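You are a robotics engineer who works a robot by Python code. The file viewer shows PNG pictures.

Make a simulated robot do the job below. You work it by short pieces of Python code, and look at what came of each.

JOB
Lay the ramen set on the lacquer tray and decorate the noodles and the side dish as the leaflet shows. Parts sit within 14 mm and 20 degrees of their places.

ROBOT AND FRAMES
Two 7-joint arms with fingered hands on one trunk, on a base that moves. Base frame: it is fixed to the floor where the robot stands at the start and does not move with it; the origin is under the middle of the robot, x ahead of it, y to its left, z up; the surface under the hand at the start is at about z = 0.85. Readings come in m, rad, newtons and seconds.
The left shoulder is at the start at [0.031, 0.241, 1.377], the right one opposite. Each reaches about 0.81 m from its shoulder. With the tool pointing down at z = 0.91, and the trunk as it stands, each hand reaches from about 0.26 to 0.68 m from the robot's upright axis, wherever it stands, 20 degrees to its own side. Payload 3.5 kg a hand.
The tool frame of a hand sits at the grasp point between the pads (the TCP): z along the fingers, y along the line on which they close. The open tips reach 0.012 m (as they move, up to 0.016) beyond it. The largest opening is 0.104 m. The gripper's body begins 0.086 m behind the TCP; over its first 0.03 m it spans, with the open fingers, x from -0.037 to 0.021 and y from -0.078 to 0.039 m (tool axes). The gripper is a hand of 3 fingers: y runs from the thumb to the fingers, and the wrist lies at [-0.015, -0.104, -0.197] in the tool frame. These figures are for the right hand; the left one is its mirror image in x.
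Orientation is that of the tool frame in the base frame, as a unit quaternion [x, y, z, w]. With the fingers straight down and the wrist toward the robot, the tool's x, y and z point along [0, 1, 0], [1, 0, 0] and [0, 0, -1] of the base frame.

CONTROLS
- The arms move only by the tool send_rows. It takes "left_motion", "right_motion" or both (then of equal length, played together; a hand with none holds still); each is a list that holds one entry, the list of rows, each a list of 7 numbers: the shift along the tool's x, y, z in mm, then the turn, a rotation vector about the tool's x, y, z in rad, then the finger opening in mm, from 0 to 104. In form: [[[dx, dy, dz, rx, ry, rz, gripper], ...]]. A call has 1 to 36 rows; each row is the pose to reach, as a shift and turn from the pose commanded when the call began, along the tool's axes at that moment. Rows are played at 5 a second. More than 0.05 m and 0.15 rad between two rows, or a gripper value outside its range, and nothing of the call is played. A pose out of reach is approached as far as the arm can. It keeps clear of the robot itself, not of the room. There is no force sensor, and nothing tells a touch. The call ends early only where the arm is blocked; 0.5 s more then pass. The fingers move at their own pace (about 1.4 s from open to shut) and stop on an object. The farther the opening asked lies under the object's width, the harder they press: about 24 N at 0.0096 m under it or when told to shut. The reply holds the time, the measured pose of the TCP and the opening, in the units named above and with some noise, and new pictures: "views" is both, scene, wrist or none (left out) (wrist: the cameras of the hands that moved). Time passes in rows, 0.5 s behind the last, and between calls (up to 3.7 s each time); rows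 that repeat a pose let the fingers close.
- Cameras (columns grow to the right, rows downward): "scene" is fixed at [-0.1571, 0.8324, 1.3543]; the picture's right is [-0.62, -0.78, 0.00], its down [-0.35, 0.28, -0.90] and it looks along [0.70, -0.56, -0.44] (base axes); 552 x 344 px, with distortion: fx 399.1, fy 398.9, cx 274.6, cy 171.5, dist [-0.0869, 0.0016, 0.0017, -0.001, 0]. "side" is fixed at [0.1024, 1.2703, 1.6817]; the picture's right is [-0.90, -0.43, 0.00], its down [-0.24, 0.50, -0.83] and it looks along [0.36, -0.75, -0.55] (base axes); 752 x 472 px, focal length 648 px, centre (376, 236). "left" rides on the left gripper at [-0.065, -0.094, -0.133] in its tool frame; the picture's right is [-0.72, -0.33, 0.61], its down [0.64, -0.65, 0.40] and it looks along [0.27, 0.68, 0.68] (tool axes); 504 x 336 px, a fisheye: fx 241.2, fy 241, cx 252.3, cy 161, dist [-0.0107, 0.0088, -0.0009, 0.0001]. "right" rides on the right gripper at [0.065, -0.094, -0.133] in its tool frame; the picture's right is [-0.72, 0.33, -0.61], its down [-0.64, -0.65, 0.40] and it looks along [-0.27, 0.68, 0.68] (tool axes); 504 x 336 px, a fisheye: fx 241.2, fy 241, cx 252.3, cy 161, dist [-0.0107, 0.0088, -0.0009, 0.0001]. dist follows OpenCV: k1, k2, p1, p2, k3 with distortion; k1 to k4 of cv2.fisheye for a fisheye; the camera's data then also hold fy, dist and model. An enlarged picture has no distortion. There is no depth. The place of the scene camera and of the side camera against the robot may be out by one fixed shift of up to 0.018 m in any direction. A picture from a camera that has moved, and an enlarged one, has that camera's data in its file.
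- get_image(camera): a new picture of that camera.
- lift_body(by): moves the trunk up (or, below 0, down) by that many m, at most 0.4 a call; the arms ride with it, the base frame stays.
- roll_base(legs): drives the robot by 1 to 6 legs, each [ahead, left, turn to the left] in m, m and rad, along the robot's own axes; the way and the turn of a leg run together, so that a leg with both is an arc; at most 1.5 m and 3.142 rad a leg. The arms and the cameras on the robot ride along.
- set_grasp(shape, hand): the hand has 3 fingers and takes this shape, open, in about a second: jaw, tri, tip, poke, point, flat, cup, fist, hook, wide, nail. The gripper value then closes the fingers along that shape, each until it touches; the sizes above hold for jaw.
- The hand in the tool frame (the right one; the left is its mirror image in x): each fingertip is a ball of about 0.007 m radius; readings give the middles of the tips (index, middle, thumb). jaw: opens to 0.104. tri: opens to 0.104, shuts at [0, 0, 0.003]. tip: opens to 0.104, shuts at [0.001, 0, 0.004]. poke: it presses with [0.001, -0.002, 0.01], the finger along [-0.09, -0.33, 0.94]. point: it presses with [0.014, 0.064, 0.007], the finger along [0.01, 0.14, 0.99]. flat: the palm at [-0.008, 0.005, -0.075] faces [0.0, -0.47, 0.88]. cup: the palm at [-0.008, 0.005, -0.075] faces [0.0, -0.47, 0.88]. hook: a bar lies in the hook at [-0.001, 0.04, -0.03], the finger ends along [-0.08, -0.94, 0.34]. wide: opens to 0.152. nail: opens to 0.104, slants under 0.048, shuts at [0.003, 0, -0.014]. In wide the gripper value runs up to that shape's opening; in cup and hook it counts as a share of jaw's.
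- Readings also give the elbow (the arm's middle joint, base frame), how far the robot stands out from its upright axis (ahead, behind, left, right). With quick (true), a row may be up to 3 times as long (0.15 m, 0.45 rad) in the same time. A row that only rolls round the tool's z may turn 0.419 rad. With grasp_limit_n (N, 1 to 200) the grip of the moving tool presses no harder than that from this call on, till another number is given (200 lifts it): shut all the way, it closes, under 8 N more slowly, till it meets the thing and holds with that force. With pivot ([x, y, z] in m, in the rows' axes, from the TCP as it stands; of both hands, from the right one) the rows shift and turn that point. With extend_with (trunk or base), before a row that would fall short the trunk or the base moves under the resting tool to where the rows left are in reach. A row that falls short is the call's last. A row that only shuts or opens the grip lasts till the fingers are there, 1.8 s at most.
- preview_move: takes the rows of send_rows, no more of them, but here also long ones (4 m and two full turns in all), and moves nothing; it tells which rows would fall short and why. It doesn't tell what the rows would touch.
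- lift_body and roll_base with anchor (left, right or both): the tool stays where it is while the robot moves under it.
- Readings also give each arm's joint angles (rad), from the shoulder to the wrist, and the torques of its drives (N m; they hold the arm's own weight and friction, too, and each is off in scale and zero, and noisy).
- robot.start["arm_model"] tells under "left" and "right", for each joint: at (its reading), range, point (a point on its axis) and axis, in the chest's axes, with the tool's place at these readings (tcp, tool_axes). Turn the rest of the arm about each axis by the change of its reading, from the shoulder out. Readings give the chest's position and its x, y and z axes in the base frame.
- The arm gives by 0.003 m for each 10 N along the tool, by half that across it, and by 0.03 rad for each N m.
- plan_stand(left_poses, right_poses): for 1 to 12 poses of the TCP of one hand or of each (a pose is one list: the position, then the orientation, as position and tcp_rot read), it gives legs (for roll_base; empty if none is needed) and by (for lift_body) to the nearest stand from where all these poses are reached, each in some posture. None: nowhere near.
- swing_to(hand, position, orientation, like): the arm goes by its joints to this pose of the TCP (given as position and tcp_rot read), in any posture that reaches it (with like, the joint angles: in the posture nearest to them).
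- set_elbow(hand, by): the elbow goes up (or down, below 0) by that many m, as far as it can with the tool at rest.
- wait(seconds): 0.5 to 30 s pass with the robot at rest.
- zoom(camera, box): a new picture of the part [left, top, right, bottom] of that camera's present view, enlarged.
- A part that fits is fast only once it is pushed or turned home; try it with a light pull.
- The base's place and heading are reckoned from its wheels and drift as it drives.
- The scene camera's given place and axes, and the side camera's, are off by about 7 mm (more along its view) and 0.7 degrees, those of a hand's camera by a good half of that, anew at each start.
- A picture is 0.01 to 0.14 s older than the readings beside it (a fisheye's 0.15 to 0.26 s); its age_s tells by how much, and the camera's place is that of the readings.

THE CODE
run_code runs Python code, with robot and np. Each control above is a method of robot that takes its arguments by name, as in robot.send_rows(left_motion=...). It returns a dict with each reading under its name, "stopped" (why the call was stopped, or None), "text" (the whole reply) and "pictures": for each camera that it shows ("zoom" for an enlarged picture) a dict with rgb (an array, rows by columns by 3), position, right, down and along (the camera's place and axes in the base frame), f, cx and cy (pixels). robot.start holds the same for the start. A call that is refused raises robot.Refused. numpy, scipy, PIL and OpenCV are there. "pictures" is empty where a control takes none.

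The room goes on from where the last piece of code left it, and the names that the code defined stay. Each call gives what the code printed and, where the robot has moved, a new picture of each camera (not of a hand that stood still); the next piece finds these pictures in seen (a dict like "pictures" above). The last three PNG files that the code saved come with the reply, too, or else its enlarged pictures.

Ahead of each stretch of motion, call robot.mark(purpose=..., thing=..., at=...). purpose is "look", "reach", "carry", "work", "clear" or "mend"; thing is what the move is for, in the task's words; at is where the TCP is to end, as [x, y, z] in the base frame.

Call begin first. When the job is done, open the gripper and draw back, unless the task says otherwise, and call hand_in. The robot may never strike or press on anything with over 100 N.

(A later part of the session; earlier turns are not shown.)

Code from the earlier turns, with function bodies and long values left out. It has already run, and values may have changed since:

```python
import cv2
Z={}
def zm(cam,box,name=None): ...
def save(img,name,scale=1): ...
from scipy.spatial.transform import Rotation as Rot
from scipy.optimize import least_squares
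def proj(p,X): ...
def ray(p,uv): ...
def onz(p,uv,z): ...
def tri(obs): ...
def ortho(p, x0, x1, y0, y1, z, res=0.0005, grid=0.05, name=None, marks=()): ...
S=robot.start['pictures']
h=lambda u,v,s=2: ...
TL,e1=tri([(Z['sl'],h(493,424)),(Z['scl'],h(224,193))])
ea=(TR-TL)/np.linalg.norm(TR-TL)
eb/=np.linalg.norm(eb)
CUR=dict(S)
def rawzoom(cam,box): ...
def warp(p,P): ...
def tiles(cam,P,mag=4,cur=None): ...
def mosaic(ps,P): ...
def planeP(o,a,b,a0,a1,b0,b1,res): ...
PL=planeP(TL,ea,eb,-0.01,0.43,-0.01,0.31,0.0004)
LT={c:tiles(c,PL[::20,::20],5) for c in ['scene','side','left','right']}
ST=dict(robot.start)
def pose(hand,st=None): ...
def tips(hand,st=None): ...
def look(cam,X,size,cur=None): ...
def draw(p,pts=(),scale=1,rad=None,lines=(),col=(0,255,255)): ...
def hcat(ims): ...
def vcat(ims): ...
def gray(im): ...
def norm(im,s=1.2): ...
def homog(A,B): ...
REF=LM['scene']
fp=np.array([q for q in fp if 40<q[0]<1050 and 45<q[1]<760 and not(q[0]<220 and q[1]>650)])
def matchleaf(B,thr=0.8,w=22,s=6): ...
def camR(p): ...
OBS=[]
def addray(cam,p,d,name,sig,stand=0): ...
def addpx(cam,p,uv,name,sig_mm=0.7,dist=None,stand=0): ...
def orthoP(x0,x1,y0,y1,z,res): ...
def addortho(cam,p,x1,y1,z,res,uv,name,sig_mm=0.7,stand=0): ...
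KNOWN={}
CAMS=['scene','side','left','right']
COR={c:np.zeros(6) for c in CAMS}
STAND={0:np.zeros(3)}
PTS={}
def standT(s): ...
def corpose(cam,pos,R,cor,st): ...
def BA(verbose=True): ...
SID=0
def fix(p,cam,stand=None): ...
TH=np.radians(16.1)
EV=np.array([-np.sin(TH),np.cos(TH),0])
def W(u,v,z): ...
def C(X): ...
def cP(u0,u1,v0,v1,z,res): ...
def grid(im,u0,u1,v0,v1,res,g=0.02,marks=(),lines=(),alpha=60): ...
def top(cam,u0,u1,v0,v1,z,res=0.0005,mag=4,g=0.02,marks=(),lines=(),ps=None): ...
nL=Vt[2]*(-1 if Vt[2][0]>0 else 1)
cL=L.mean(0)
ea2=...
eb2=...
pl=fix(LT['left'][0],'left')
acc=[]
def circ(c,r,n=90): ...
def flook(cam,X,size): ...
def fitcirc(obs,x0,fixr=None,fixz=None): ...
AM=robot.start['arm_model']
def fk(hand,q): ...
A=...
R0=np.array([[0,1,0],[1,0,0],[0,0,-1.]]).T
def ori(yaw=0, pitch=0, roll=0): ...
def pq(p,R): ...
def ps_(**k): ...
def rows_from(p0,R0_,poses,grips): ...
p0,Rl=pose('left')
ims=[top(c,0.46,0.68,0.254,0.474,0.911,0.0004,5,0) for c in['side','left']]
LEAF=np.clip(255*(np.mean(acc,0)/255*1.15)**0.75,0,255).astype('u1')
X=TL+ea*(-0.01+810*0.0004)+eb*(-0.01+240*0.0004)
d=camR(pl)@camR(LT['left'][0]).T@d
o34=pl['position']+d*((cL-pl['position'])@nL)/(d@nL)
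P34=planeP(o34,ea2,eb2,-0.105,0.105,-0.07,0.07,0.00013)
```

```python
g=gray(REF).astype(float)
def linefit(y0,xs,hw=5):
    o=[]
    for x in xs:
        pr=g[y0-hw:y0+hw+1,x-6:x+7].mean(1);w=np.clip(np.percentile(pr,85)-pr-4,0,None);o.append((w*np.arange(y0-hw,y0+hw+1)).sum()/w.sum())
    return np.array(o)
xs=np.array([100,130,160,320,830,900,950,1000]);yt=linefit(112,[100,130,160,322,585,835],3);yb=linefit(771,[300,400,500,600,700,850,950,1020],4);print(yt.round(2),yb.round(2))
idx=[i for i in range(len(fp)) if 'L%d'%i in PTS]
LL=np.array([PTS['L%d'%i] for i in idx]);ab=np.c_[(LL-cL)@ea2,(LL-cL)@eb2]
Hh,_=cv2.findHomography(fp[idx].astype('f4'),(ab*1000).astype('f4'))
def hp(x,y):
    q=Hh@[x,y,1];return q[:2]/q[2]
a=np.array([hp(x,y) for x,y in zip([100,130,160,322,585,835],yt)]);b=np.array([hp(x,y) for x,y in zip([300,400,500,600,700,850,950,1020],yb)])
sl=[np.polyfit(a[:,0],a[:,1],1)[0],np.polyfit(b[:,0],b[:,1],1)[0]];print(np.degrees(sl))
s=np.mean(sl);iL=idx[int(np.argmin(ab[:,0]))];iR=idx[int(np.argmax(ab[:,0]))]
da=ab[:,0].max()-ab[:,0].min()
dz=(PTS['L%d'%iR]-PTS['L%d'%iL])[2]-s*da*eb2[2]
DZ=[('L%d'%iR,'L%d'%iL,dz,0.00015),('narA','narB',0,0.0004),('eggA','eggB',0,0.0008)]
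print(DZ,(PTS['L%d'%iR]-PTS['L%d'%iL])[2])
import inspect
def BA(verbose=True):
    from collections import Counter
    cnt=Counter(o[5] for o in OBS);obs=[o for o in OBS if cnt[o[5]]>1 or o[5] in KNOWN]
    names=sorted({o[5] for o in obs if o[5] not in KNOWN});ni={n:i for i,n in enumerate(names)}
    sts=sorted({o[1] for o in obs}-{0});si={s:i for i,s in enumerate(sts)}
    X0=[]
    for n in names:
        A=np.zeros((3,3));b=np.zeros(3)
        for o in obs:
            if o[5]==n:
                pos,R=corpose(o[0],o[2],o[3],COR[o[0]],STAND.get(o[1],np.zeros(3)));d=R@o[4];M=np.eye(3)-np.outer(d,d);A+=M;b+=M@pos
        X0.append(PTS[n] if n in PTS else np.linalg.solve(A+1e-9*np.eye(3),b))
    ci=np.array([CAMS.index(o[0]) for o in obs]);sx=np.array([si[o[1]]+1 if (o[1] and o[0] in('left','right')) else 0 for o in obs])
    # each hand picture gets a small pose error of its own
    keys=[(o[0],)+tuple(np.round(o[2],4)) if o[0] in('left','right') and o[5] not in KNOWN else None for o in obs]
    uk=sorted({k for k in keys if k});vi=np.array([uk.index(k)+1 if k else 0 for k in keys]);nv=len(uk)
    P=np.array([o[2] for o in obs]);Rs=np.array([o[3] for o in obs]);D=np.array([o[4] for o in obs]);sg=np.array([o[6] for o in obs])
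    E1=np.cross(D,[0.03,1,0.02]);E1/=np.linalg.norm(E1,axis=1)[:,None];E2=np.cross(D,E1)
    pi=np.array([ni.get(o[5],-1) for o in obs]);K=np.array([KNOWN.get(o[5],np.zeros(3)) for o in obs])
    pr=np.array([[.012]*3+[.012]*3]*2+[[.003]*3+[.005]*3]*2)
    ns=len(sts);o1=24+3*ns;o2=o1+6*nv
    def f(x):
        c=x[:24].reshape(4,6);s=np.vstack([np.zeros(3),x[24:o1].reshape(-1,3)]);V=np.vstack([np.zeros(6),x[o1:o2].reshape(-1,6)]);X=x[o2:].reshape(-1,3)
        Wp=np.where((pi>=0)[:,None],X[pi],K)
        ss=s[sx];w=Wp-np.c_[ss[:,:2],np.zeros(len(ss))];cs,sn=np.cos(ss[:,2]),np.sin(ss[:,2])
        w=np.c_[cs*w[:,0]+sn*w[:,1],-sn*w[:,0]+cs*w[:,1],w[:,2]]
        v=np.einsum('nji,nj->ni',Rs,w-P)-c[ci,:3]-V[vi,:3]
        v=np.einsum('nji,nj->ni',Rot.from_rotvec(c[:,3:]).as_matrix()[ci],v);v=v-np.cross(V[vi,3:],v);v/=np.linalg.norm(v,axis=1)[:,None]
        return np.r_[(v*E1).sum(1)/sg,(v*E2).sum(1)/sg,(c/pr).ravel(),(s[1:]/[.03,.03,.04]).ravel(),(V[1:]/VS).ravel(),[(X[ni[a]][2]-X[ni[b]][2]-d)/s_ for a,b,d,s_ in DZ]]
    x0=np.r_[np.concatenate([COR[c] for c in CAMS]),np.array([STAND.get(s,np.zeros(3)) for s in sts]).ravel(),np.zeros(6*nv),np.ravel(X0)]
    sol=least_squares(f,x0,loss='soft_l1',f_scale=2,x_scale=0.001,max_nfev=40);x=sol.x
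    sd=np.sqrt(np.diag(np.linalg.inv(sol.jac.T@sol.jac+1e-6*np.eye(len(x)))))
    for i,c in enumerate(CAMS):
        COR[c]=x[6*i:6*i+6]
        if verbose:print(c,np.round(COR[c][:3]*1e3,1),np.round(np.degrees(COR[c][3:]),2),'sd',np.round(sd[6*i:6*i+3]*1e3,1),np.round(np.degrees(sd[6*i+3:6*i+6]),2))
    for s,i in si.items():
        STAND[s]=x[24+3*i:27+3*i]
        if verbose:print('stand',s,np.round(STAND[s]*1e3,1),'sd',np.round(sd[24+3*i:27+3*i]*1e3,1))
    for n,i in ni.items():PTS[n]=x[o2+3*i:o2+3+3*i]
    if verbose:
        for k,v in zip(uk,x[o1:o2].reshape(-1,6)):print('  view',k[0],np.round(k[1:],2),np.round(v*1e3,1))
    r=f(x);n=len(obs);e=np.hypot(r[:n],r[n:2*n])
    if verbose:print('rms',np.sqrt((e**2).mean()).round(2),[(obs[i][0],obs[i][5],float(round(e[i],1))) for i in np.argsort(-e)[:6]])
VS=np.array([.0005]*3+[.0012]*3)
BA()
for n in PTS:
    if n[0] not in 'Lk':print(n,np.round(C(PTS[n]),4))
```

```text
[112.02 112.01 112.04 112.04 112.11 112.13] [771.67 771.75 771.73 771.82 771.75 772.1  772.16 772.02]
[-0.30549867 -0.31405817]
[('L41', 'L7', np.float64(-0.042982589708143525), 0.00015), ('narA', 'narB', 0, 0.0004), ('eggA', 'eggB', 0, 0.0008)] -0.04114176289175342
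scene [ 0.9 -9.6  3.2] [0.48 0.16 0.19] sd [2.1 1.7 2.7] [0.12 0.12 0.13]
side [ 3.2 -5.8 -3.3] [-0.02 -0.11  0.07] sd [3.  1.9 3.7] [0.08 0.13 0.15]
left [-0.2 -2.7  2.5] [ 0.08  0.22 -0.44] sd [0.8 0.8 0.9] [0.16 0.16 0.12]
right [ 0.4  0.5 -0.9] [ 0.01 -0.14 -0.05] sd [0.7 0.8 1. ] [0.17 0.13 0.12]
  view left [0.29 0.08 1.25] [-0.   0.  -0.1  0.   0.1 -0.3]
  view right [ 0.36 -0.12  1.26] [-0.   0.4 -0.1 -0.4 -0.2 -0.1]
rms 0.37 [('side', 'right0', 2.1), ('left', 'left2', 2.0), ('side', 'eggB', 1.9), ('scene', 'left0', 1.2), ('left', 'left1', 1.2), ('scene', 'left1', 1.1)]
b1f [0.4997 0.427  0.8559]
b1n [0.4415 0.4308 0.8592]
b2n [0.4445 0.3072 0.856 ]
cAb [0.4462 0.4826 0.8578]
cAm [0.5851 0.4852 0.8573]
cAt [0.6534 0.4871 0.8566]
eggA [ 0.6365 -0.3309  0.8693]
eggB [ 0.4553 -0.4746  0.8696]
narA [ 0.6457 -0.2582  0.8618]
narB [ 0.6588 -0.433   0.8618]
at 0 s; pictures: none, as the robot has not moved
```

```python
def ik(hand,p,R,q0,cp,cR,iters=60,elb=None):
    m=AM[hand];lo,hi=np.array(m['range']).T;q=np.array(q0,float)
    pt=cR.T@(p-cp);Rt=cR.T@R
    for _ in range(iters):
        x,Rx,P,A=fk(hand,q);e=np.r_[pt-x,0.3*Rot.from_matrix(Rt@Rx.T).as_rotvec()]
        J=np.vstack([np.cross(A,x-P).T,0.3*A.T])
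        if elb is not None:
            Je=np.cross(A,P[3]-P).T;Je[:,3:]=0
            e=np.r_[e,0.05*(elb-(cp+cR@P[3])[2])];J=np.vstack([J,0.05*(cR@Je)[2]])
        dq=J.T@np.linalg.solve(J@J.T+1e-4*np.eye(len(e)),e)
        act=((q<=lo+1e-6)&(dq<0))|((q>=hi-1e-6)&(dq>0))
        if act.any():
            J[:,act]=0;dq=J.T@np.linalg.solve(J@J.T+1e-4*np.eye(len(e)),e)
        q=np.clip(q+dq*min(1,0.3/max(np.abs(dq).max(),1e-9)),lo,hi)
        if np.abs(dq).max()<1e-4:break
    x,Rx,P,A=fk(hand,q)
    return q,np.linalg.norm(pt-x),np.linalg.norm(Rot.from_matrix(Rt@Rx.T).as_rotvec()),cp+P@cR.T
def chest(u,v,head,by,bow=0.031):
    Rz=Rot.from_euler('z',TH+np.radians(head)).as_matrix();Ry=Rot.from_euler('y',bow).as_matrix()
    return W(u,v,1.3773+by-0.37)+Rz@Ry@[0,0,0.37],Rz@Ry
def test(hand,lab,p,R,ch,q0=None,elb=None):
    q,ep,er,P=ik(hand,p,R,AM[hand]['at'] if q0 is None else q0,*ch,elb=elb)
    print('%-5s %-12s err %.3f %.2f q'%(hand,lab,ep,er),np.round(q,2),'elbow',np.round(C(P[3]),2),'wrist',np.round(C(P[5]),2),'ext %.3f'%np.linalg.norm(P[5]-P[1]));return q
def bowlgrip(c,line,roll,tilt=27,depth=0.015,out=0.0):
    # c: rim centre (u,v,z); line: turn of the grip line, deg
    res={}
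    for hnd,s in(('left',1),('right',-1)):
        R=ori(line-90*s,tilt,0);rad=Rot.from_euler('z',np.radians(line)).apply(EV*s)
        p=W(*c)+rad*0.0968+R[:,2]*(depth-out)
        res[hnd]=(p,R@Rot.from_euler('y',np.radians(roll*s)).as_matrix())
    return res
ch=chest(0.01,0.22,-16.1,-0.2)
for roll in(0,15,25):
  print('roll',roll)
  for lab,c,line in[('pick',(0.571,0.364,0.937),-16),('place',(0.5055,0.088,0.94),-30)]:
    G=bowlgrip(c,line,roll)
    for hnd in G:test(hnd,lab,*G[hnd],ch)
test('left','dish',W(0.754,0.433,0.88),ori(0),ch);test('left','dish',W(0.754,0.433,0.88),ori(-10),ch);
```

```text
roll 0
left  pick         err 0.011 0.02 q [ 1.16  0.62 -0.16  0.33  1.42 -2.01 -1.87] elbow [0.38 0.54 1.1 ] wrist [0.65 0.62 1.06] ext 0.581
right pick         err 0.000 0.00 q [ 1.03 -0.3  -0.61  0.71  1.33 -1.08 -1.14] elbow [0.24 0.01 1.04] wrist [0.51 0.1  1.05] ext 0.564
left  place        err 0.000 0.00 q [ 1.15  0.12 -0.27  0.52  1.41 -1.79 -1.62] elbow [0.39 0.39 1.07] wrist [0.65 0.32 1.05] ext 0.575
right place        err 0.000 0.00 q [ 0.61  0.31 -0.29  1.59  1.37 -1.35 -0.88] elbow [ 0.12 -0.15  0.95] wrist [ 0.38 -0.16  1.05] ext 0.448
roll 15
left  pick         err 0.000 0.00 q [ 0.82  0.68  0.02  0.83  1.62 -1.84 -1.77] elbow [0.34 0.57 1.03] wrist [0.61 0.63 1.05] ext 0.554
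right pick         err 0.000 0.00 q [ 0.92 -0.14 -0.86  1.13  1.19 -0.82 -0.91] elbow [ 0.22 -0.03  1.  ] wrist [0.46 0.11 1.05] ext 0.521
left  place        err 0.000 0.00 q [ 0.87  0.25 -0.29  1.08  1.53 -1.58 -1.52] elbow [0.35 0.44 1.  ] wrist [0.61 0.34 1.05] ext 0.528
right place        err 0.000 0.00 q [ 0.51  0.45 -0.4   1.83  1.24 -1.06 -0.83] elbow [ 0.09 -0.18  0.94] wrist [ 0.34 -0.13  1.05] ext 0.400
roll 25
left  pick         err 0.000 0.00 q [ 0.61  0.72  0.09  1.07  1.74 -1.67 -1.79] elbow [0.3  0.59 1.  ] wrist [0.58 0.64 1.04] ext 0.528
right pick         err 0.000 0.00 q [ 0.91 -0.05 -1.02  1.29  0.98 -0.64 -0.69] elbow [ 0.22 -0.05  1.  ] wrist [0.43 0.13 1.04] ext 0.498
left  place        err 0.000 0.00 q [ 0.75  0.34 -0.34  1.29  1.59 -1.39 -1.55] elbow [0.33 0.47 0.98] wrist [0.58 0.35 1.04] ext 0.498
right place        err 0.000 0.00 q [ 0.47  0.55 -0.52  1.95  1.07 -0.85 -0.73] elbow [ 0.06 -0.2   0.95] wrist [ 0.31 -0.11  1.04] ext 0.374
left  dish         err 0.000 0.00 q [ 0.98  0.3   0.03  0.85  0.12 -1.18  0.06] elbow [0.37 0.46 1.03] wrist [0.65 0.45 1.08] ext 0.552
left  dish         err 0.000 0.00 q [ 1.01  0.33  0.03  0.8   0.26 -1.17 -0.16] elbow [0.38 0.47 1.04] wrist [0.65 0.47 1.08] ext 0.556
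at 0 s; pictures: none, as the robot has not moved
```

```python
def upd(r):
    global ST
    for k,v in r.items():
        if k!='pictures':ST[k]=v
    for c,p in r.get('pictures',{}).items():
        if c in CUR:CUR[c]=p
    return r
def wpose(hand):
    p,R=pose(hand);A,t=standT(STAND[SID]);U,_,Vt_=np.linalg.svd(R);return A@p+t,A@R
def wtips(hand):
    A,t=standT(STAND[SID]);return tips(hand)@A.T+t
def wchest():
    A,t=standT(STAND[SID]);return A@np.array(ST['chest position'])+t,A@np.array(ST['chest axes']).T
def show(hands=('left','right')):
    print('t',ST['time_s'],'stopped',ST['stopped'],'base',ST['robot x, y, heading'],'chest',np.round(C(wchest()[0]),3),'bow %.1f'%np.degrees(np.arcsin(-ST['chest axes'][0][2])))
    for hd in hands:
        p,R=wpose(hd);A,t=standT(STAND[SID]);y=C(R[:,1])
        print(' ',hd,np.round(C(p),4),'yaw %.1f'%np.degrees(np.arctan2(y[1],y[0])),'z',np.round(C(R[:,2]),3),ST[hd+'_shape'],'w',ST[hd+'_width'],'elbow',np.round(C(A@ST[hd+'_elbow']+t),3),'q',np.round(ST[hd+'_joint angles'],2))
        print('    tips',np.round(np.array(ST[hd+'_fingertips'])*1e3,1).tolist(),'tq',ST[hd+'_joint torques'])
def slerp(Ra,Rb,t): return Ra@Rot.from_rotvec(t*Rot.from_matrix(Ra.T@Rb).as_rotvec()).as_matrix()
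def mix(a,b,t): return (a[0]+(b[0]-a[0])*t,slerp(a[1],b[1],t),a[2]+(b[2]-a[2])*t)
GRIP={'left':104.,'right':104.}
def wp(p,R,g,v=0.22,r=0.04): return dict(p=np.array(p,float),R=R,g=float(g),v=v,r=r)
def plan(ways,acc=0.55,w=0.68):
    # ways: {hand:[wp..]} of equal length; corners are rounded, speed eases in and out
    hs=list(ways);n=len(ways[hs[0]])
    K={hd:[wpose(hd)+(GRIP[hd],)]+[(a['p'],a['R'],a['g']) for a in ways[hd]] for hd in hs}
    def ln(a,b): return max(np.linalg.norm(a[0]-b[0]),np.linalg.norm(Rot.from_matrix(a[1].T@b[1]).as_rotvec())*0.22/w)
    Ls=[max(max(ln(K[hd][i],K[hd][i+1]) for hd in hs),1e-5) for i in range(n)]
    V=[ways[hs[0]][i]['v'] for i in range(n)];Rr=[0]+[ways[hs[0]][i]['r'] for i in range(n-1)]+[0]
    D={hd:[K[hd][0]] for hd in hs};vv=[]
    for i in range(n):
        f0=min(Rr[i]/Ls[i],0.5 if i<n-1 else 0.8);f1=min(Rr[i+1]/Ls[i],0.5 if i>0 else 0.8)
        for t in np.linspace(f0,1-f1,25)[1:]:
            for hd in hs:D[hd].append(mix(K[hd][i],K[hd][i+1],t))
            vv.append(V[i])
        if i<n-1 and f1>0:
            f2=min(Rr[i+1]/Ls[i+1],0.5 if i+1<n-1 else 0.8)
            for t in np.linspace(0,1,17)[1:]:
                for hd in hs:
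                    a=mix(K[hd][i],K[hd][i+1],1-f1);c=mix(K[hd][i+1],K[hd][i+2],f2);b=K[hd][i+1]
                    D[hd].append(mix(mix(a,b,t),mix(b,c,t),t))
                vv.append(V[i]+(V[i+1]-V[i])*t)
    m=len(vv);ds=np.array([max(max(ln(D[hd][j],D[hd][j+1]) for hd in hs),1e-7) for j in range(m)])
    v=np.r_[0.01,np.minimum(vv[:-1],vv[1:]),0.01]
    for j in range(m):v[j+1]=min(v[j+1],np.sqrt(v[j]**2+2*acc*ds[j]))
    for j in range(m-1,-1,-1):v[j]=min(v[j],np.sqrt(v[j+1]**2+2*acc*ds[j]))
    T=np.r_[0,np.cumsum(2*ds/(v[:-1]+v[1:]))];N=max(int(np.ceil(T[-1]/0.2)),1)
    out={hd:[] for hd in hs}
    for t in np.linspace(0,T[-1],N+1)[1:]:
        j=min(np.searchsorted(T,t)-1,m-1);f=np.clip((t-T[j])/(T[j+1]-T[j]),0,1)
        for hd in hs:out[hd].append(mix(D[hd][j],D[hd][j+1],f))
    return out
def torows(hd,seq):
    p0,R0_=wpose(hd);return rows_from(p0,R0_,[(a[0],a[1]) for a in seq],[round(a[2],2) for a in seq])
def sim(pl,every=3):
    for hd,seq in pl.items():
        q=ST[hd+'_joint angles']
        for i,a in enumerate(seq):
            q,ep,er,P=ik(hd,a[0],a[1],q,*wchest())
            if i%every==every-1 or i==len(seq)-1:print(hd,i,np.round(C(a[0]),3),'g%.0f'%a[2],'err %.3f %.2f'%(ep,er),'q',np.round(q,2),'elb',np.round(C(P[3]),2),'wr',np.round(C(P[5]),2))
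def prev(pl):
    r=robot.preview_move(**{hd+'_motion':[torows(hd,s)] for hd,s in pl.items()});print(len(list(pl.values())[0]),'rows:',r['text'].split('\n')[0]);return 'every row is in reach' in r['text']
def run(pl,**k):
    r=upd(robot.send_rows(**{hd+'_motion':[torows(hd,s)] for hd,s in pl.items()},**k))
    for hd,s in pl.items():
        GRIP[hd]=s[-1][2];p,R=wpose(hd)
        print(hd,len(s),'rows; off mm',np.round(C(p-s[-1][0])*1e3,1),'deg',np.round(np.degrees(Rot.from_matrix(s[-1][1].T@R).as_rotvec()),1))
    if r['stopped']:print('STOPPED',r['stopped'],r['text'])
    return r
def mark(purpose,thing,at): robot.mark(purpose=purpose,thing=thing,at=[float(round(x,4)) for x in at])
def legto(u,v,head):
    # one leg (an arc) to the given stand in the counter's frame
    x,y,a=ST['robot x, y, heading'];A,t=standT(STAND[SID]);p=A@[x,y,0]+t;a+=STAND[SID][2]
    d=Rot.from_euler('z',-a).apply(W(u,v,0)-p);da=TH+np.radians(head)-a
    if abs(da)>1e-4:
        s,c=np.sin(da)/da,(1-np.cos(da))/da;d=np.linalg.solve([[s,-c],[c,s]],d[:2])
    return [float(d[0]),float(d[1]),float(da)]
G=bowlgrip((0.571,0.364,0.937),-16,20)
mark('reach','bowl of noodles',G['left'][0])
leg=legto(0.01,0.22,-16.1);print(leg)
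r=upd(robot.roll_base(legs=[leg]));SID=1;STAND[1]=np.zeros(3);print(r['text']);show()
```

```text
[-0.049411550356720006, 0.220219891377888, 0.001]
time_s: 2.1
left_position: [0.3339, 0.3696, 1.1174]
left_tcp_rot: [0.706, 0.708, 0.0, 0.001]
left_width: 0.1035
left_shape: jaw
left_fingertips: [[-0.0054, 0.0578, 0.0031], [0.0109, 0.0589, 0.0045], [-0.0006, -0.0588, 0.002]]
left_joint angles: [0.288, 0.058, -0.379, 2.382, -0.101, -2.0, 0.33]
left_joint torques: [7.09, -1.42, 1.0, 3.84, -0.08, 0.67, -0.02]
left_elbow: [0.085, 0.4706, 1.0907]
right_position: [0.4054, 0.0391, 1.1247]
right_tcp_rot: [0.706, 0.708, 0.0, 0.0]
right_width: 0.1035
right_shape: jaw
right_fingertips: [[0.0056, 0.0582, 0.0024], [-0.0109, 0.0592, 0.0042], [0.0, -0.0593, 0.0019]]
right_joint angles: [0.468, 0.227, -0.295, 2.157, 0.159, -1.885, 0.387]
right_joint torques: [9.11, 0.07, 1.2, 3.06, -0.23, 0.62, 0.2]
right_elbow: [0.1313, -0.0763, 1.1202]
trunk travel left (down, up): [-0.472, 0.282]
robot x, y, heading: [-0.0497, 0.2242, 0.004]
stands out: [0.529, 0.24, 0.312, 0.361]
chest position: [-0.0371, 0.223, 1.378]
chest axes: [[0.9995, 0.0033, -0.0309], [-0.0034, 1.0, -0.0007], [0.0309, 0.0008, 0.9995]]
t 2.1 stopped None base [-0.0497, 0.2242, 0.004] chest [0.026 0.225 1.378] bow 1.8
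  left [0.4233 0.2625 1.1174] yaw -15.9 z [ 0.001 -0.002 -1.   ] jaw w 0.1035 elbow [0.212 0.429 1.091] q [ 0.29  0.06 -0.38  2.38 -0.1  -2.    0.33]
    tips [[-5.4, 57.8, 3.1], [10.9, 58.9, 4.5], [-0.6, -58.8, 2.0]] tq [7.09, -1.42, 1.0, 3.84, -0.08, 0.67, -0.02]
  right [ 0.4003 -0.0749  1.1247] yaw -15.9 z [ 0.  0. -1.] jaw w 0.1035 elbow [ 0.105 -0.11   1.12 ] q [ 0.47  0.23 -0.3   2.16  0.16 -1.88  0.39]
    tips [[5.6, 58.2, 2.4], [-10.9, 59.2, 4.2], [0.0, -59.3, 1.9]] tq [9.11, 0.07, 1.2, 3.06, -0.23, 0.62, 0.2]
at 2 s; pictures: scene, right, left, side
```

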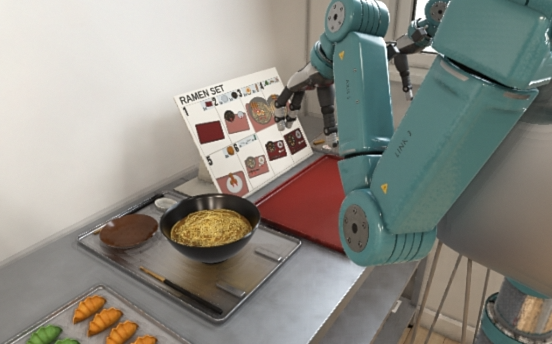

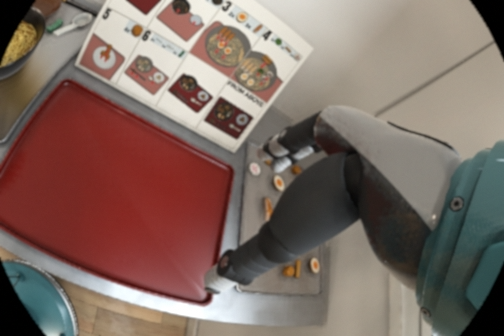

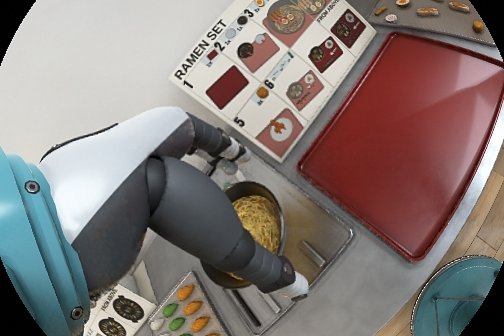

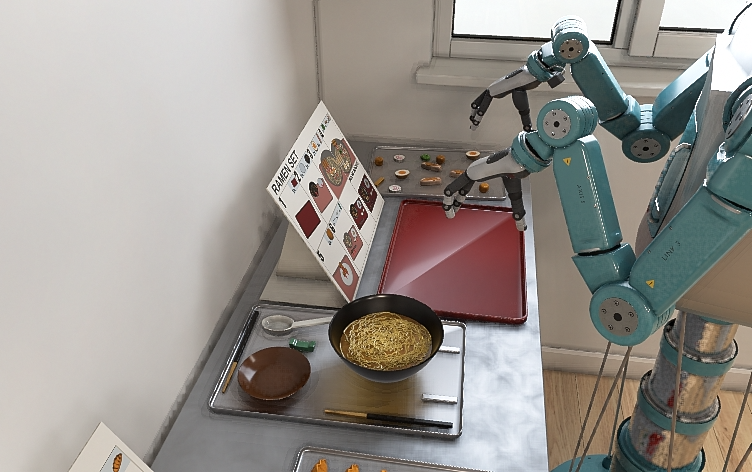

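```python
CO={'left':np.array([-0.065,-0.094,-0.133]),'right':np.array([0.065,-0.094,-0.133])}
def camchk(st,pics):
    for hd in['left','right']:
        p,R=pose(hd,st);c=pics[hd];x,Rx,P,A=fk(hd,st[hd+'_joint angles']);cR=np.array(st['chest axes']).T
        print(hd,np.round(R.T@(c['position']-p)*1e3,1),np.round(R.T@c['along'],4),np.round(R.T@c['right'],4),'fk',np.round((np.array(st['chest position'])+cR@x-p)*1e3,1),'cam in fk',np.round((cR@Rx).T@(c['position']-np.array(st['chest position'])-cR@x)*1e3,1))
camchk(robot.start,S);camchk(ST,CUR)
def leafobs(cam,mag=3):
    # match the leaflet's marks in this hand camera's view; returns the number found
    cur=fix(CUR[cam],cam);raw=tiles(cam,PL[::20,::20],mag,cur);ps=[fix(p,cam) for p in raw]
    if not ps:return 0
    P=planeP(cL,ea2,eb2,-0.23,0.21,-0.19,0.15,0.0004);M=mosaic(ps,P);leafobs.M=M
    m,n=matchleaf(M)
    if n<25:return 0
    Rf=camR(ps[0]);Rr=camR(raw[0]);k=0
    for i,q in m.items():
        if 'L%d'%i not in PTS:continue
        X=cL+ea2*(-0.23+(q[0]+.5)*0.0004)+eb2*(-0.19+(q[1]+.5)*0.0004);d=X-ps[0]['position']
        addray(cam,raw[0],Rr@Rf.T@d,'L%d'%i,0.0004/np.linalg.norm(d),SID);k+=1
    return k
print(leafobs('left'),leafobs('right'))
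def addtop(cam,X,name,sig=0.6):
    # X: the world point at which the mark shows in a corrected top view
    raw=CUR[cam];f=fix(raw,cam);d=X-f['position'];addray(cam,raw,camR(raw)@camR(f).T@d,name,sig*1e-3/np.linalg.norm(d),SID if cam in('left','right') else 0)
save(hcat([top('left',0.42,0.90,0.20,0.55,0.857,0.0005,4,0.05),top('right',0.42,0.90,0.20,0.55,0.857,0.0005,4,0.05)]),'a.png')
save(hcat([top(c,0.34,0.76,-0.54,-0.20,0.862,0.0005) for c in['left','right']]),'b.png')
```

```text
left [ -62.6  -93.  -132.9] [0.2686 0.6825 0.6797] [-0.7203 -0.3262  0.6122] fk [0.6 1.3 0.5] cam in fk [ -63.9  -93.9 -132.3]
right [  66.6  -93.7 -131.7] [-0.268   0.6836  0.6789] [-0.7189  0.3273 -0.6133] fk [ 0.1 -0.1 -1.2] cam in fk [  66.7  -93.8 -132.9]
left [-290.2  -44.  -130.4] [0.2686 0.6833 0.679 ] [-0.7176 -0.3282  0.6143] fk [ 0.9 -1.8 -1. ] cam in fk [-287.9  -45.7 -132.1]
right [-158.   -45.6 -131.7] [-0.2699  0.6828  0.6789] [-0.7198  0.3253 -0.6133] fk [ 0.6 -0.5 -0.2] cam in fk [-157.6  -46.6 -131.7]
52 46
at 2 s; pictures: a.png, b.png
```

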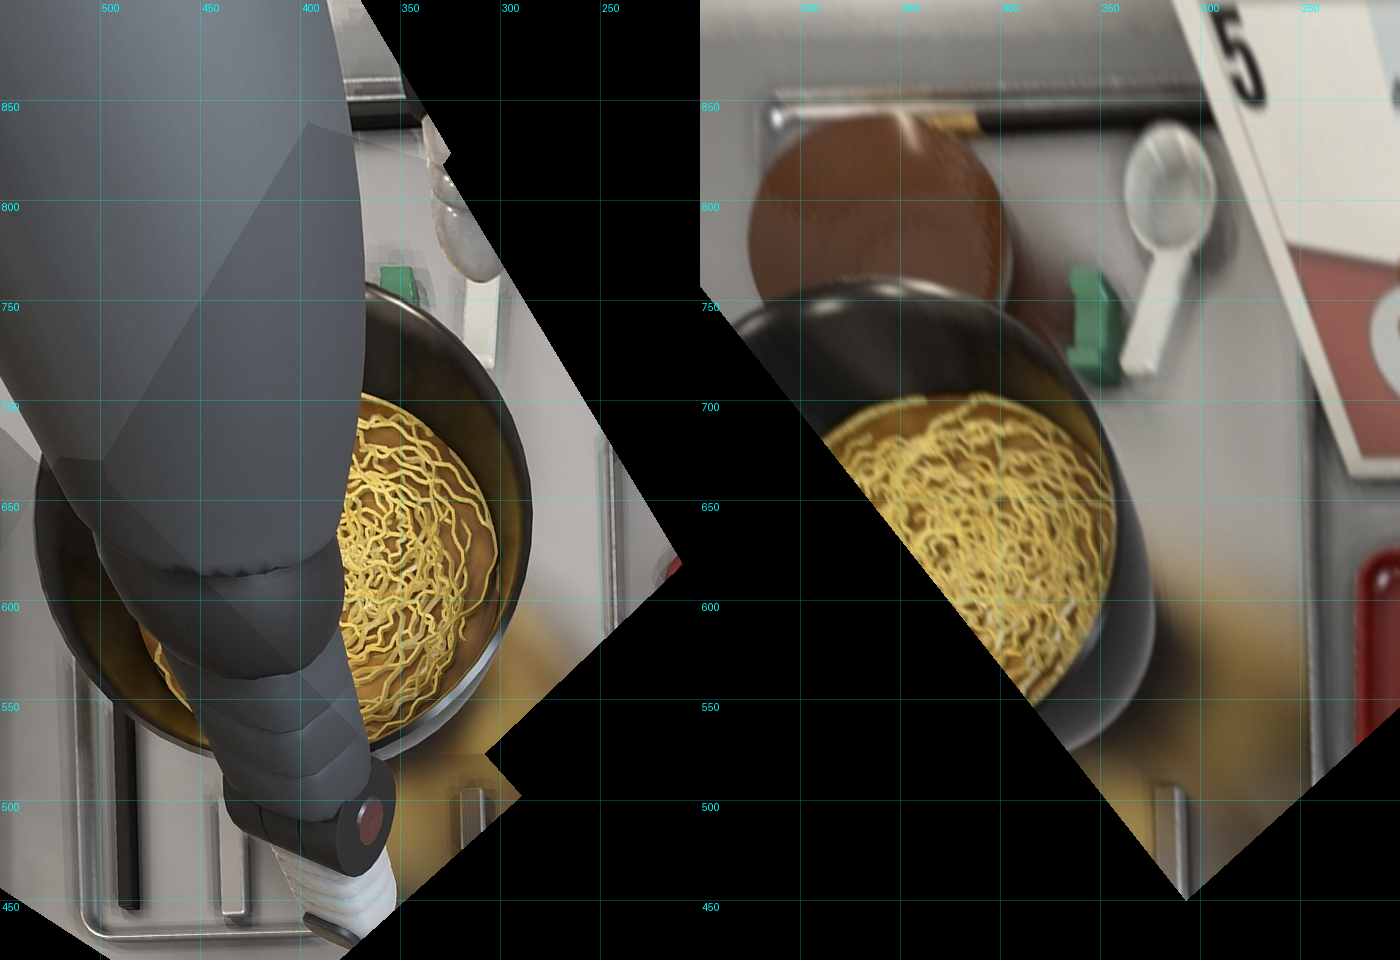

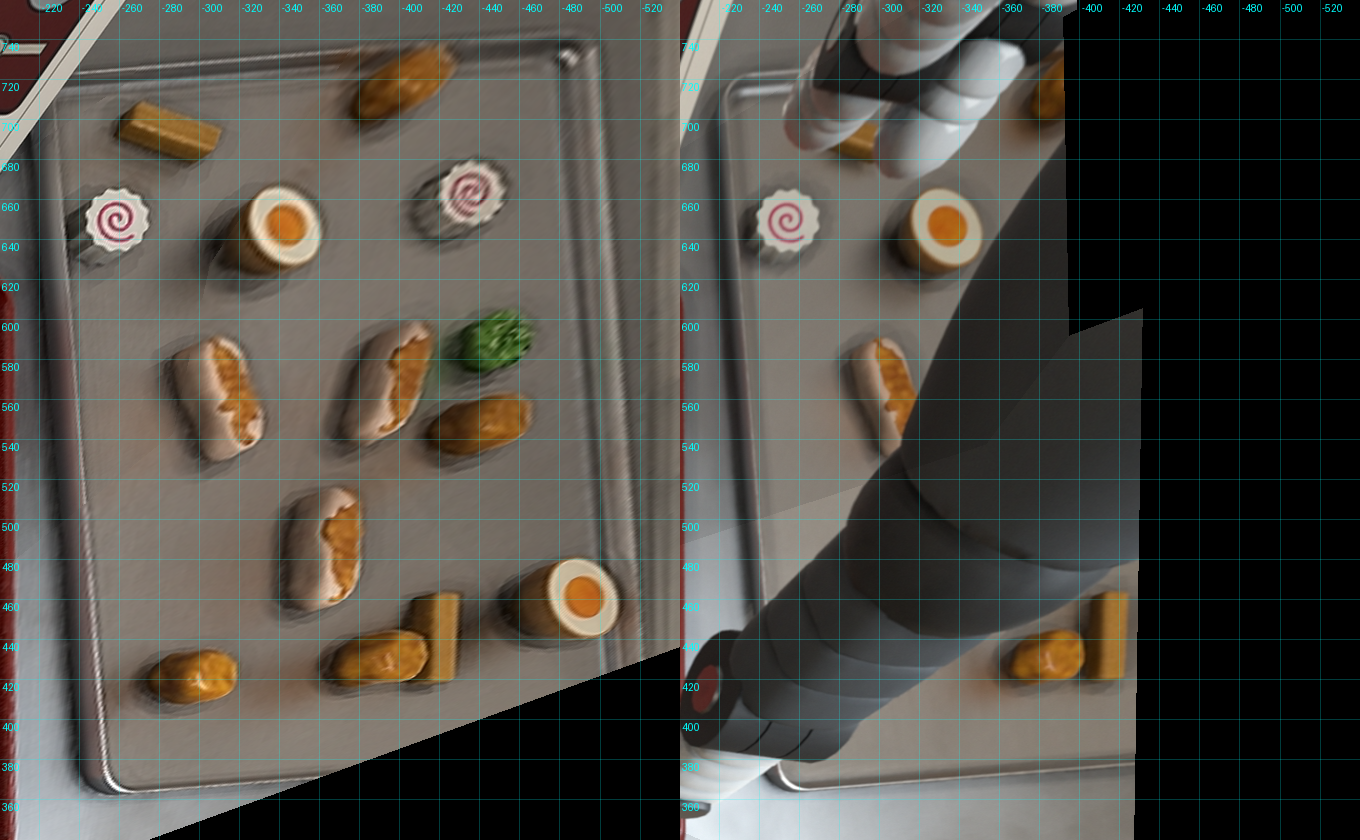

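```python
def fresh(cams=('left','right')):
    for c in cams: CUR[c]=robot.get_image(camera=c)['pictures'][c]
fresh();camchk(ST,CUR)
def ptop(u1,v1,z,res,px): return W(u1-px[1]*res,v1-px[0]*res,z)
for n,px in[('narA',(117,219)),('narB',(472,192)),('eggA',(286,226)),('eggB',(584,597))]:addtop('left',ptop(0.76,-0.20,0.862,0.0005,px),n)
for n,px in[('narA',(787-680,219)),('eggA',(947-680,226))]:addtop('right',ptop(0.76,-0.20,0.862,0.0005,px),n)
for n,px in[('cAb',(129,906)),('b1n',(234,913))]:addtop('left',ptop(0.90,0.55,0.857,0.0005,px),n,1.0)
OBS[:]=[o for o in OBS if not(o[1]==1 and o[5][0]=='L')]
print(leafobs('left'),leafobs('right'))
BA()
for n in PTS:
    if n[0] not in 'Lk':print(n,np.round(C(PTS[n]),4))
```

```text
left [ -65.9  -94.  -132.4] [0.2695 0.6835 0.6784] [-0.7192 -0.3254  0.6138] fk [ 0.9 -1.8 -1. ] cam in fk [ -63.6  -95.5 -133.3]
right [  67.9  -93.6 -131.6] [-0.2684  0.6833  0.6789] [-0.7186  0.3273 -0.6135] fk [ 0.6 -0.5 -0.2] cam in fk [  68.4  -94.1 -131.9]
60 60
scene [  1.7 -10.3   2.7] [0.44 0.1  0.24] sd [2.  1.6 2.5] [0.11 0.12 0.12]
side [ 3.8 -7.4 -3.9] [-0.08 -0.14  0.09] sd [3.  1.5 3.4] [0.07 0.13 0.14]
left [ 0.  -2.9  3.4] [-0.04  0.12 -0.37] sd [0.7 0.7 0.8] [0.14 0.14 0.1 ]
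right [ 0.8  0.9 -0.5] [ 0.05 -0.25 -0.01] sd [0.6 0.7 0.8] [0.16 0.11 0.11]
stand 1 [-1.4 -4.6 -1.9] sd [0.8 1.1 1.6]
  view left [0.24 0.3  1.25] [ 0.1  0.2  0.8 -1.5 -0.3  0.5]
  view left [0.29 0.08 1.25] [-0.1 -0.1 -1.   1.2  0.3 -0.9]
  view right [0.31 0.11 1.26] [ 0.1  0.4 -0.1 -0.4 -0.7  0.2]
  view right [ 0.36 -0.12  1.26] [-0.2  0.2 -0.  -0.1  0.2 -0.3]
rms 0.36 [('side', 'right0', 2.5), ('side', 'eggB', 2.0), ('left', 'left2', 1.7), ('scene', 'left1', 1.3), ('scene', 'left0', 1.2), ('left', 'left1', 1.1)]
b1f [0.4998 0.4275 0.8566]
b1n [0.442  0.4295 0.8579]
b2n [0.4445 0.3076 0.8565]
cAb [0.4461 0.4822 0.8573]
cAm [0.5853 0.4855 0.8578]
cAt [0.6536 0.4875 0.8572]
eggA [ 0.6368 -0.3305  0.8691]
eggB [ 0.4557 -0.474   0.8692]
narA [ 0.6461 -0.2577  0.8617]
narB [ 0.659  -0.4323  0.8617]
at 2 s; pictures: 253_zoom.png, 254_zoom.png, 255_zoom.png
```

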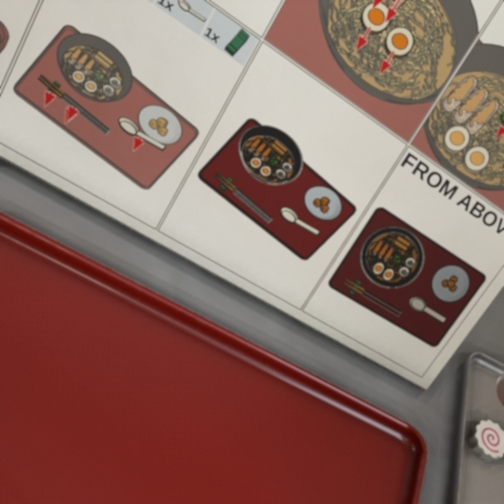

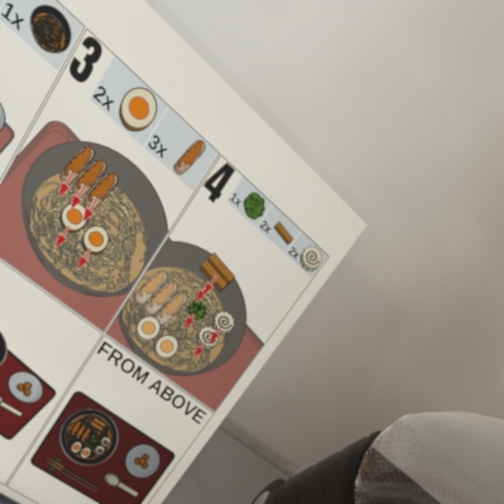

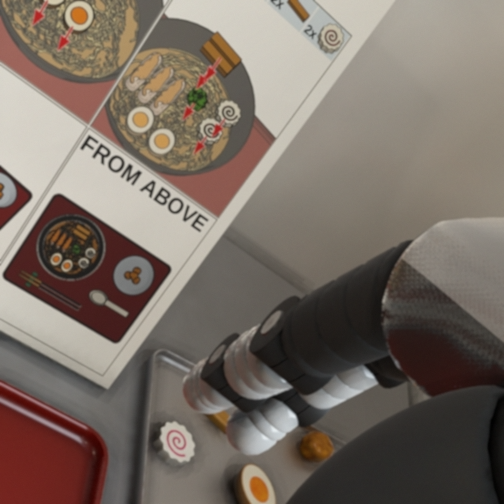

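```python
print(CUR['left']['position'],CUR['right']['position'],np.linalg.norm(CUR['left']['position']-CUR['right']['position']),np.linalg.norm(S['left']['position']-S['right']['position']))
def refix(p,cam,stand=0): # pictures that were corrected with an older fit
    q=dict(p)
    for k in('position','right','down','along'):q[k]=S[cam][k]
    return fix(q,cam,stand)
for n in('bowl','dish'):
    for c in('scene','side','left'):Z[n+c]=refix(Z[n+c],c)
rim=fitcirc([(Z['bowlscene'],2,[(175,380),(240,275),(420,177),(630,150),(830,190),(920,255),(946,330),(560,566)]),
(Z['bowlside'],1.5,[(245,355),(275,265),(400,160),(620,110),(800,138),(940,220),(1012,370),(640,627)]),
(Z['bowlleft'],2,[(605,128),(500,177),(383,345),(327,530),(310,680),(330,865),(385,975)])],[0.6,0.35,0.93,0.1]);print('rim',rim)
print('broth',fitcirc([(Z['bowlscene'],2,[(264,460),(335,358),(410,310),(620,272),(800,315),(877,410)]),
(Z['bowlside'],1.5,[(322,440),(348,358),(465,268),(620,233),(780,268),(880,330),(933,450)]),
(Z['bowlleft'],2,[(660,203),(570,248),(490,370),(445,540),(443,650),(470,770),(570,885)])],[0.6,0.35,0.9,0.08]))
dish=fitcirc([(Z['dishscene'],2,[(161,410),(210,305),(400,187),(660,139),(850,184),(914,280),(840,408),(700,495),(450,550),(250,520)]),
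(Z['dishside'],1.5,[(195,400),(240,263),(400,135),(610,94),(800,135),(930,320),(850,502),(540,627),(300,575)]),
(Z['dishleft'],2,[(610,157),(500,225),(400,410),(366,600),(390,735),(700,240)])],[0.75,0.43,0.87,0.06]);print(dish)
BOWL=rim[0][:3]
G=bowlgrip(BOWL,-16,20)
pl_=plan({hd:[wp(G[hd][0]+[0,0,0.2+0.045],G[hd][1],50)] for hd in G});prev(pl_);sim(pl_)
```

```text
[0.2399 0.3036 1.2498] [0.3116 0.1067 1.2563] 0.20964911161271346 0.21054507830866057
rim (array([0.5713, 0.3662, 0.9388, 0.0987]), np.float64(1.36))
broth (array([0.572 , 0.3662, 0.9093, 0.0798]), np.float64(2.24))
(array([0.7545, 0.4353, 0.8768, 0.0627]), np.float64(0.95))
14 rows: every row is in reach
left 2 [0.451 0.291 1.126] g95 err 0.000 0.00 q [ 0.24  0.19 -0.13  2.41  0.27 -1.81  0.11] elb [0.21 0.47 1.09] wr [0.35 0.37 1.31]
left 5 [0.494 0.339 1.14 ] g81 err 0.000 0.00 q [ 0.22  0.37  0.17  2.24  0.83 -1.58 -0.31] elb [0.22 0.53 1.11] wr [0.4  0.46 1.3 ]
left 8 [0.538 0.387 1.153] g68 err 0.000 0.00 q [ 0.32  0.51  0.3   1.88  1.31 -1.54 -0.85] elb [0.25 0.57 1.14] wr [0.48 0.55 1.3 ]
left 11 [0.581 0.436 1.166] g55 err 0.000 0.00 q [ 0.59  0.63  0.24  1.33  1.58 -1.74 -1.41] elb [0.31 0.58 1.19] wr [0.56 0.62 1.29]
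left 13 [0.596 0.453 1.17 ] g50 err 0.000 0.00 q [ 0.75  0.67  0.17  1.07  1.61 -1.85 -1.63] elb [0.33 0.58 1.22] wr [0.59 0.64 1.29]
right 2 [ 0.423 -0.019  1.132] g95 err 0.000 0.00 q [ 0.48  0.18 -0.4   2.15  0.2  -1.74  0.3 ] elb [ 0.11 -0.1   1.12] wr [ 0.3  -0.03  1.32]
right 5 [0.46  0.07  1.144] g81 err 0.000 0.00 q [ 0.53  0.12 -0.54  2.05  0.31 -1.49  0.12] elb [ 0.13 -0.08  1.12] wr [0.32 0.01 1.31]
right 8 [0.497 0.159 1.155] g68 err 0.000 0.00 q [ 0.64  0.04 -0.66  1.84  0.49 -1.22 -0.14] elb [ 0.16 -0.06  1.14] wr [0.36 0.06 1.3 ]
right 11 [0.534 0.249 1.166] g55 err 0.000 0.00 q [ 0.81 -0.08 -0.76  1.48  0.81 -0.97 -0.55] elb [ 0.21 -0.04  1.18] wr [0.42 0.1  1.29]
right 13 [0.546 0.28  1.17 ] g50 err 0.000 0.00 q [ 0.89 -0.15 -0.78  1.3   0.97 -0.91 -0.77] elb [ 0.22 -0.02  1.2 ] wr [0.45 0.12 1.29]
at 2 s; pictures: scene, side
```

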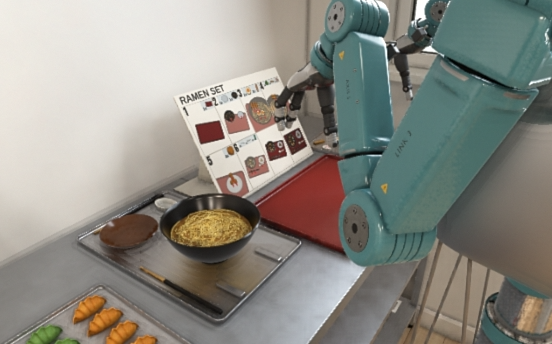

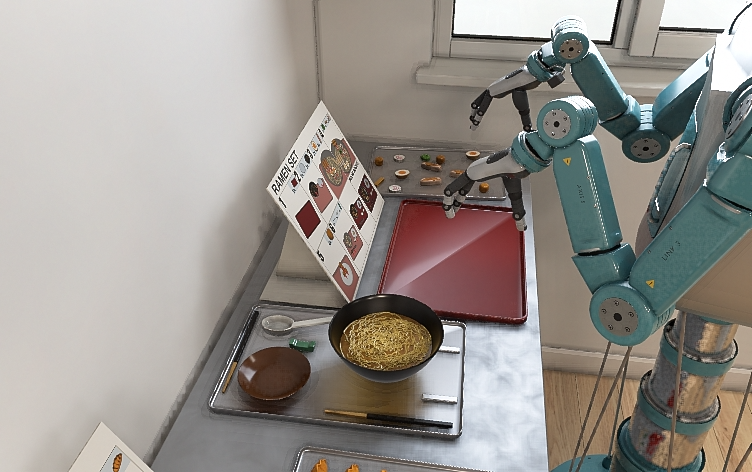

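```python
CMD={}
def sync(hands=('left','right')):
    for hd in hands:
        p,R=pose(hd);x,Rx,P,A=fk(hd,ST[hd+'_joint angles']);cR=np.array(ST['chest axes']).T
        CMD[hd]=[(p+np.array(ST['chest position'])+cR@x)/2 if False else p,R,1]
def cpose(hd):
    A,t=standT(STAND[SID]);return A@CMD[hd][0]+t,A@CMD[hd][1]
def torows(hd,seq):
    p0,R0_=cpose(hd);return rows_from(p0,R0_,[(a[0],a[1]) for a in seq],[round(a[2],2) for a in seq])
_w=wpose
import types
src_plan=plan
def plan(ways,**k):
    global wpose
    wpose=cpose
    try:return src_plan(ways,**k)
    finally:wpose=_w
def run(pl,free=True,**k):
    r=upd(robot.send_rows(**{hd+'_motion':[torows(hd,s)] for hd,s in pl.items()},**k));A,t=standT(STAND[SID])
    for hd,s in pl.items():
        GRIP[hd]=s[-1][2];p,R=wpose(hd)
        print(hd,len(s),'rows; off mm',np.round(C(p-s[-1][0])*1e3,1),'deg',np.round(np.degrees(Rot.from_matrix(s[-1][1].T@R).as_rotvec()),1),'w',ST[hd+'_width'],'elb',np.round(C(A@ST[hd+'_elbow']+t),3))
        n=CMD[hd][2];pc,Rc=A.T@(s[-1][0]-t),A.T@s[-1][1];pm,Rm=pose(hd)
        if r['stopped']:CMD[hd]=[pm,Rm,1]
        elif free:
            a=max(1/(n+1),0.25);CMD[hd]=[pc+a*(pm-pc),slerp(Rc,Rm,a),n+1]
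        else:CMD[hd]=[pc,Rc,n]
    if r['stopped']:print('STOPPED',r['stopped'],r['text'])
    return r
sync()
mark('reach','bowl of noodles',G['left'][0])
pl_=plan({hd:[wp(G[hd][0]+[0,0,0.2+0.045],G[hd][1],50)] for hd in G})
r=run(pl_);show()
if not r['stopped']:
    r=upd(robot.lift_body(by=-0.2));print(r['text']);show()
```

```text
left 14 rows; off mm [ 0.7 -0.  -1.5] deg [-0.1 -0.1  0.2] w 0.0489 elb [0.33  0.585 1.224]
right 14 rows; off mm [ 0.9  0.9 -1.1] deg [ 0.2 -0.   0.2] w 0.0495 elb [ 0.238 -0.058  1.232]
t 5.3 stopped None base [-0.0498, 0.2246, 0.004] chest [0.024 0.22  1.378] bow 1.8
  left [0.5968 0.4527 1.1689] yaw -106.3 z [ 0.209 -0.506 -0.837] jaw w 0.0489 elbow [0.33  0.585 1.224] q [ 0.75  0.7   0.11  1.05  1.66 -1.82 -1.64]
    tips [[-6.5, 30.0, 4.2], [11.3, 31.2, 4.2], [0.0, -32.8, 3.3]] tq [11.73, 7.46, 2.61, 4.27, 0.68, 0.21, 0.1]
  right [0.5474 0.2806 1.1693] yaw 73.7 z [ 0.446  0.313 -0.839] jaw w 0.0495 elbow [ 0.238 -0.058  1.232] q [ 1.05 -0.03 -1.05  1.3   1.14 -0.72 -0.62]
    tips [[6.4, 32.6, 3.9], [-10.5, 31.9, 3.4], [-0.4, -34.4, 3.1]] tq [12.24, -3.14, 4.48, 3.52, 0.15, 0.9, 0.26]
time_s: 8.3
left_position: [0.4481, 0.6034, 0.9709]
left_tcp_rot: [0.958, 0.042, 0.167, 0.228]
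left_width: 0.0496
left_shape: jaw
left_fingertips: [[-0.0067, 0.0326, 0.0038], [0.0113, 0.0315, 0.0039], [0.0, -0.0328, 0.0033]]
left_joint angles: [0.675, 0.707, 0.26, 1.307, 1.716, -1.838, -1.522]
left_joint torques: [9.68, 7.8, 2.96, 3.64, 0.63, 0.4, 0.01]
left_elbow: [0.1575, 0.6656, 0.9941]
right_position: [0.4472, 0.426, 0.9695]
right_tcp_rot: [0.041, 0.958, 0.229, 0.169]
right_width: 0.0495
right_shape: jaw
right_fingertips: [[0.0064, 0.0326, 0.0039], [-0.0105, 0.0319, 0.0034], [-0.0004, -0.0344, 0.0031]]
right_joint angles: [1.047, -0.019, -0.995, 1.518, 0.923, -0.827, -0.475]
right_joint torques: [11.3, -4.43, 3.79, 3.05, 0.07, 1.06, 0.2]
right_elbow: [0.2698, 0.0175, 0.9995]
trunk travel left (down, up): [-0.272, 0.482]
robot x, y, heading: [-0.0499, 0.2246, 0.004]
stands out: [0.519, 0.24, 0.611, 0.304]
chest position: [0.0045, 0.2236, 1.1782]
chest axes: [[0.9887, 0.0033, -0.15], [-0.0033, 1.0, 0.0], [0.15, 0.0005, 0.9887]]
t 8.3 stopped None base [-0.0499, 0.2246, 0.004] chest [0.064 0.209 1.178] bow 8.6
  left [0.5961 0.4504 0.9709] yaw -105.9 z [ 0.208 -0.501 -0.84 ] jaw w 0.0496 elbow [0.334 0.591 0.994] q [ 0.68  0.71  0.26  1.31  1.72 -1.84 -1.52]
    tips [[-6.7, 32.6, 3.8], [11.3, 31.5, 3.9], [0.0, -32.8, 3.3]] tq [9.68, 7.8, 2.96, 3.64, 0.63, 0.4, 0.01]
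  right [0.5457 0.2803 0.9695] yaw 73.7 z [ 0.447  0.312 -0.838] jaw w 0.0495 elbow [ 0.261 -0.062  1.   ] q [ 1.05 -0.02 -1.    1.52  0.92 -0.83 -0.48]
    tips [[6.4, 32.6, 3.9], [-10.5, 31.9, 3.4], [-0.4, -34.4, 3.1]] tq [11.3, -4.43, 3.79, 3.05, 0.07, 1.06, 0.2]
at 8 s; pictures: scene, right, left, side
```

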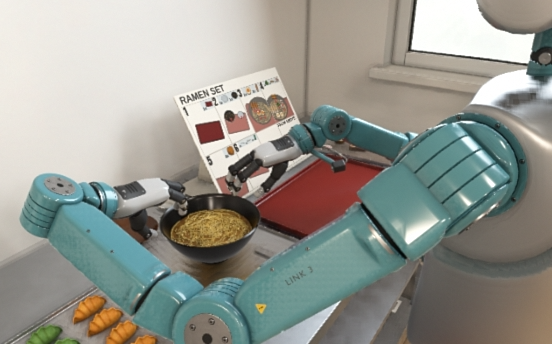

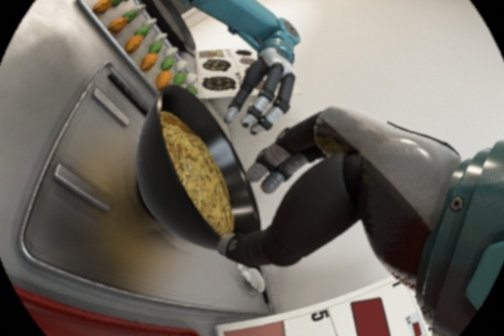

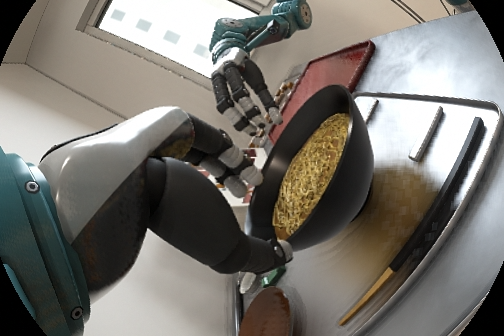

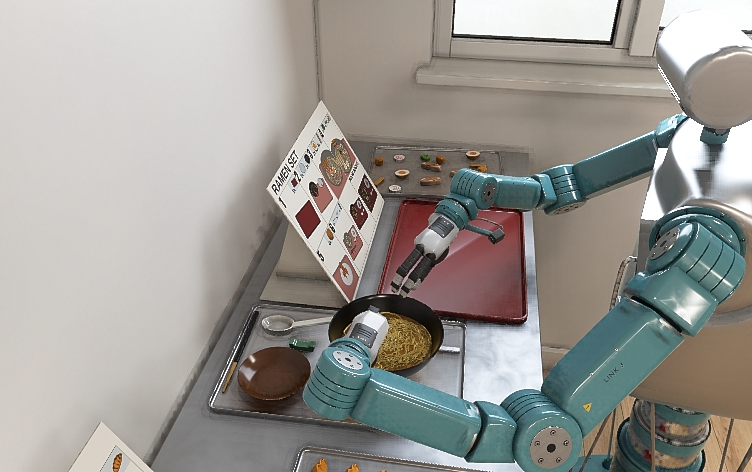

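```python
sync();fresh()
allt=np.vstack([wtips('left'),wtips('right')]);rimc=circ(W(*BOWL),0.0987)
ims=[]
for c in['left','right']:
    Z['g'+c]=flook(c,W(*BOWL),0.30);ims.append(draw(Z['g'+c],allt,1.7,0.007,[rimc]))
save(hcat(ims),'a.png')
save(vcat([draw(flook(c,W(*BOWL)+[0,0,0.03],0.36),allt,s,0.007,[rimc]) for c,s in[('scene',2),('side',1.5)]]),'b.png')
```

```text
at 8 s; pictures: a.png, b.png
```

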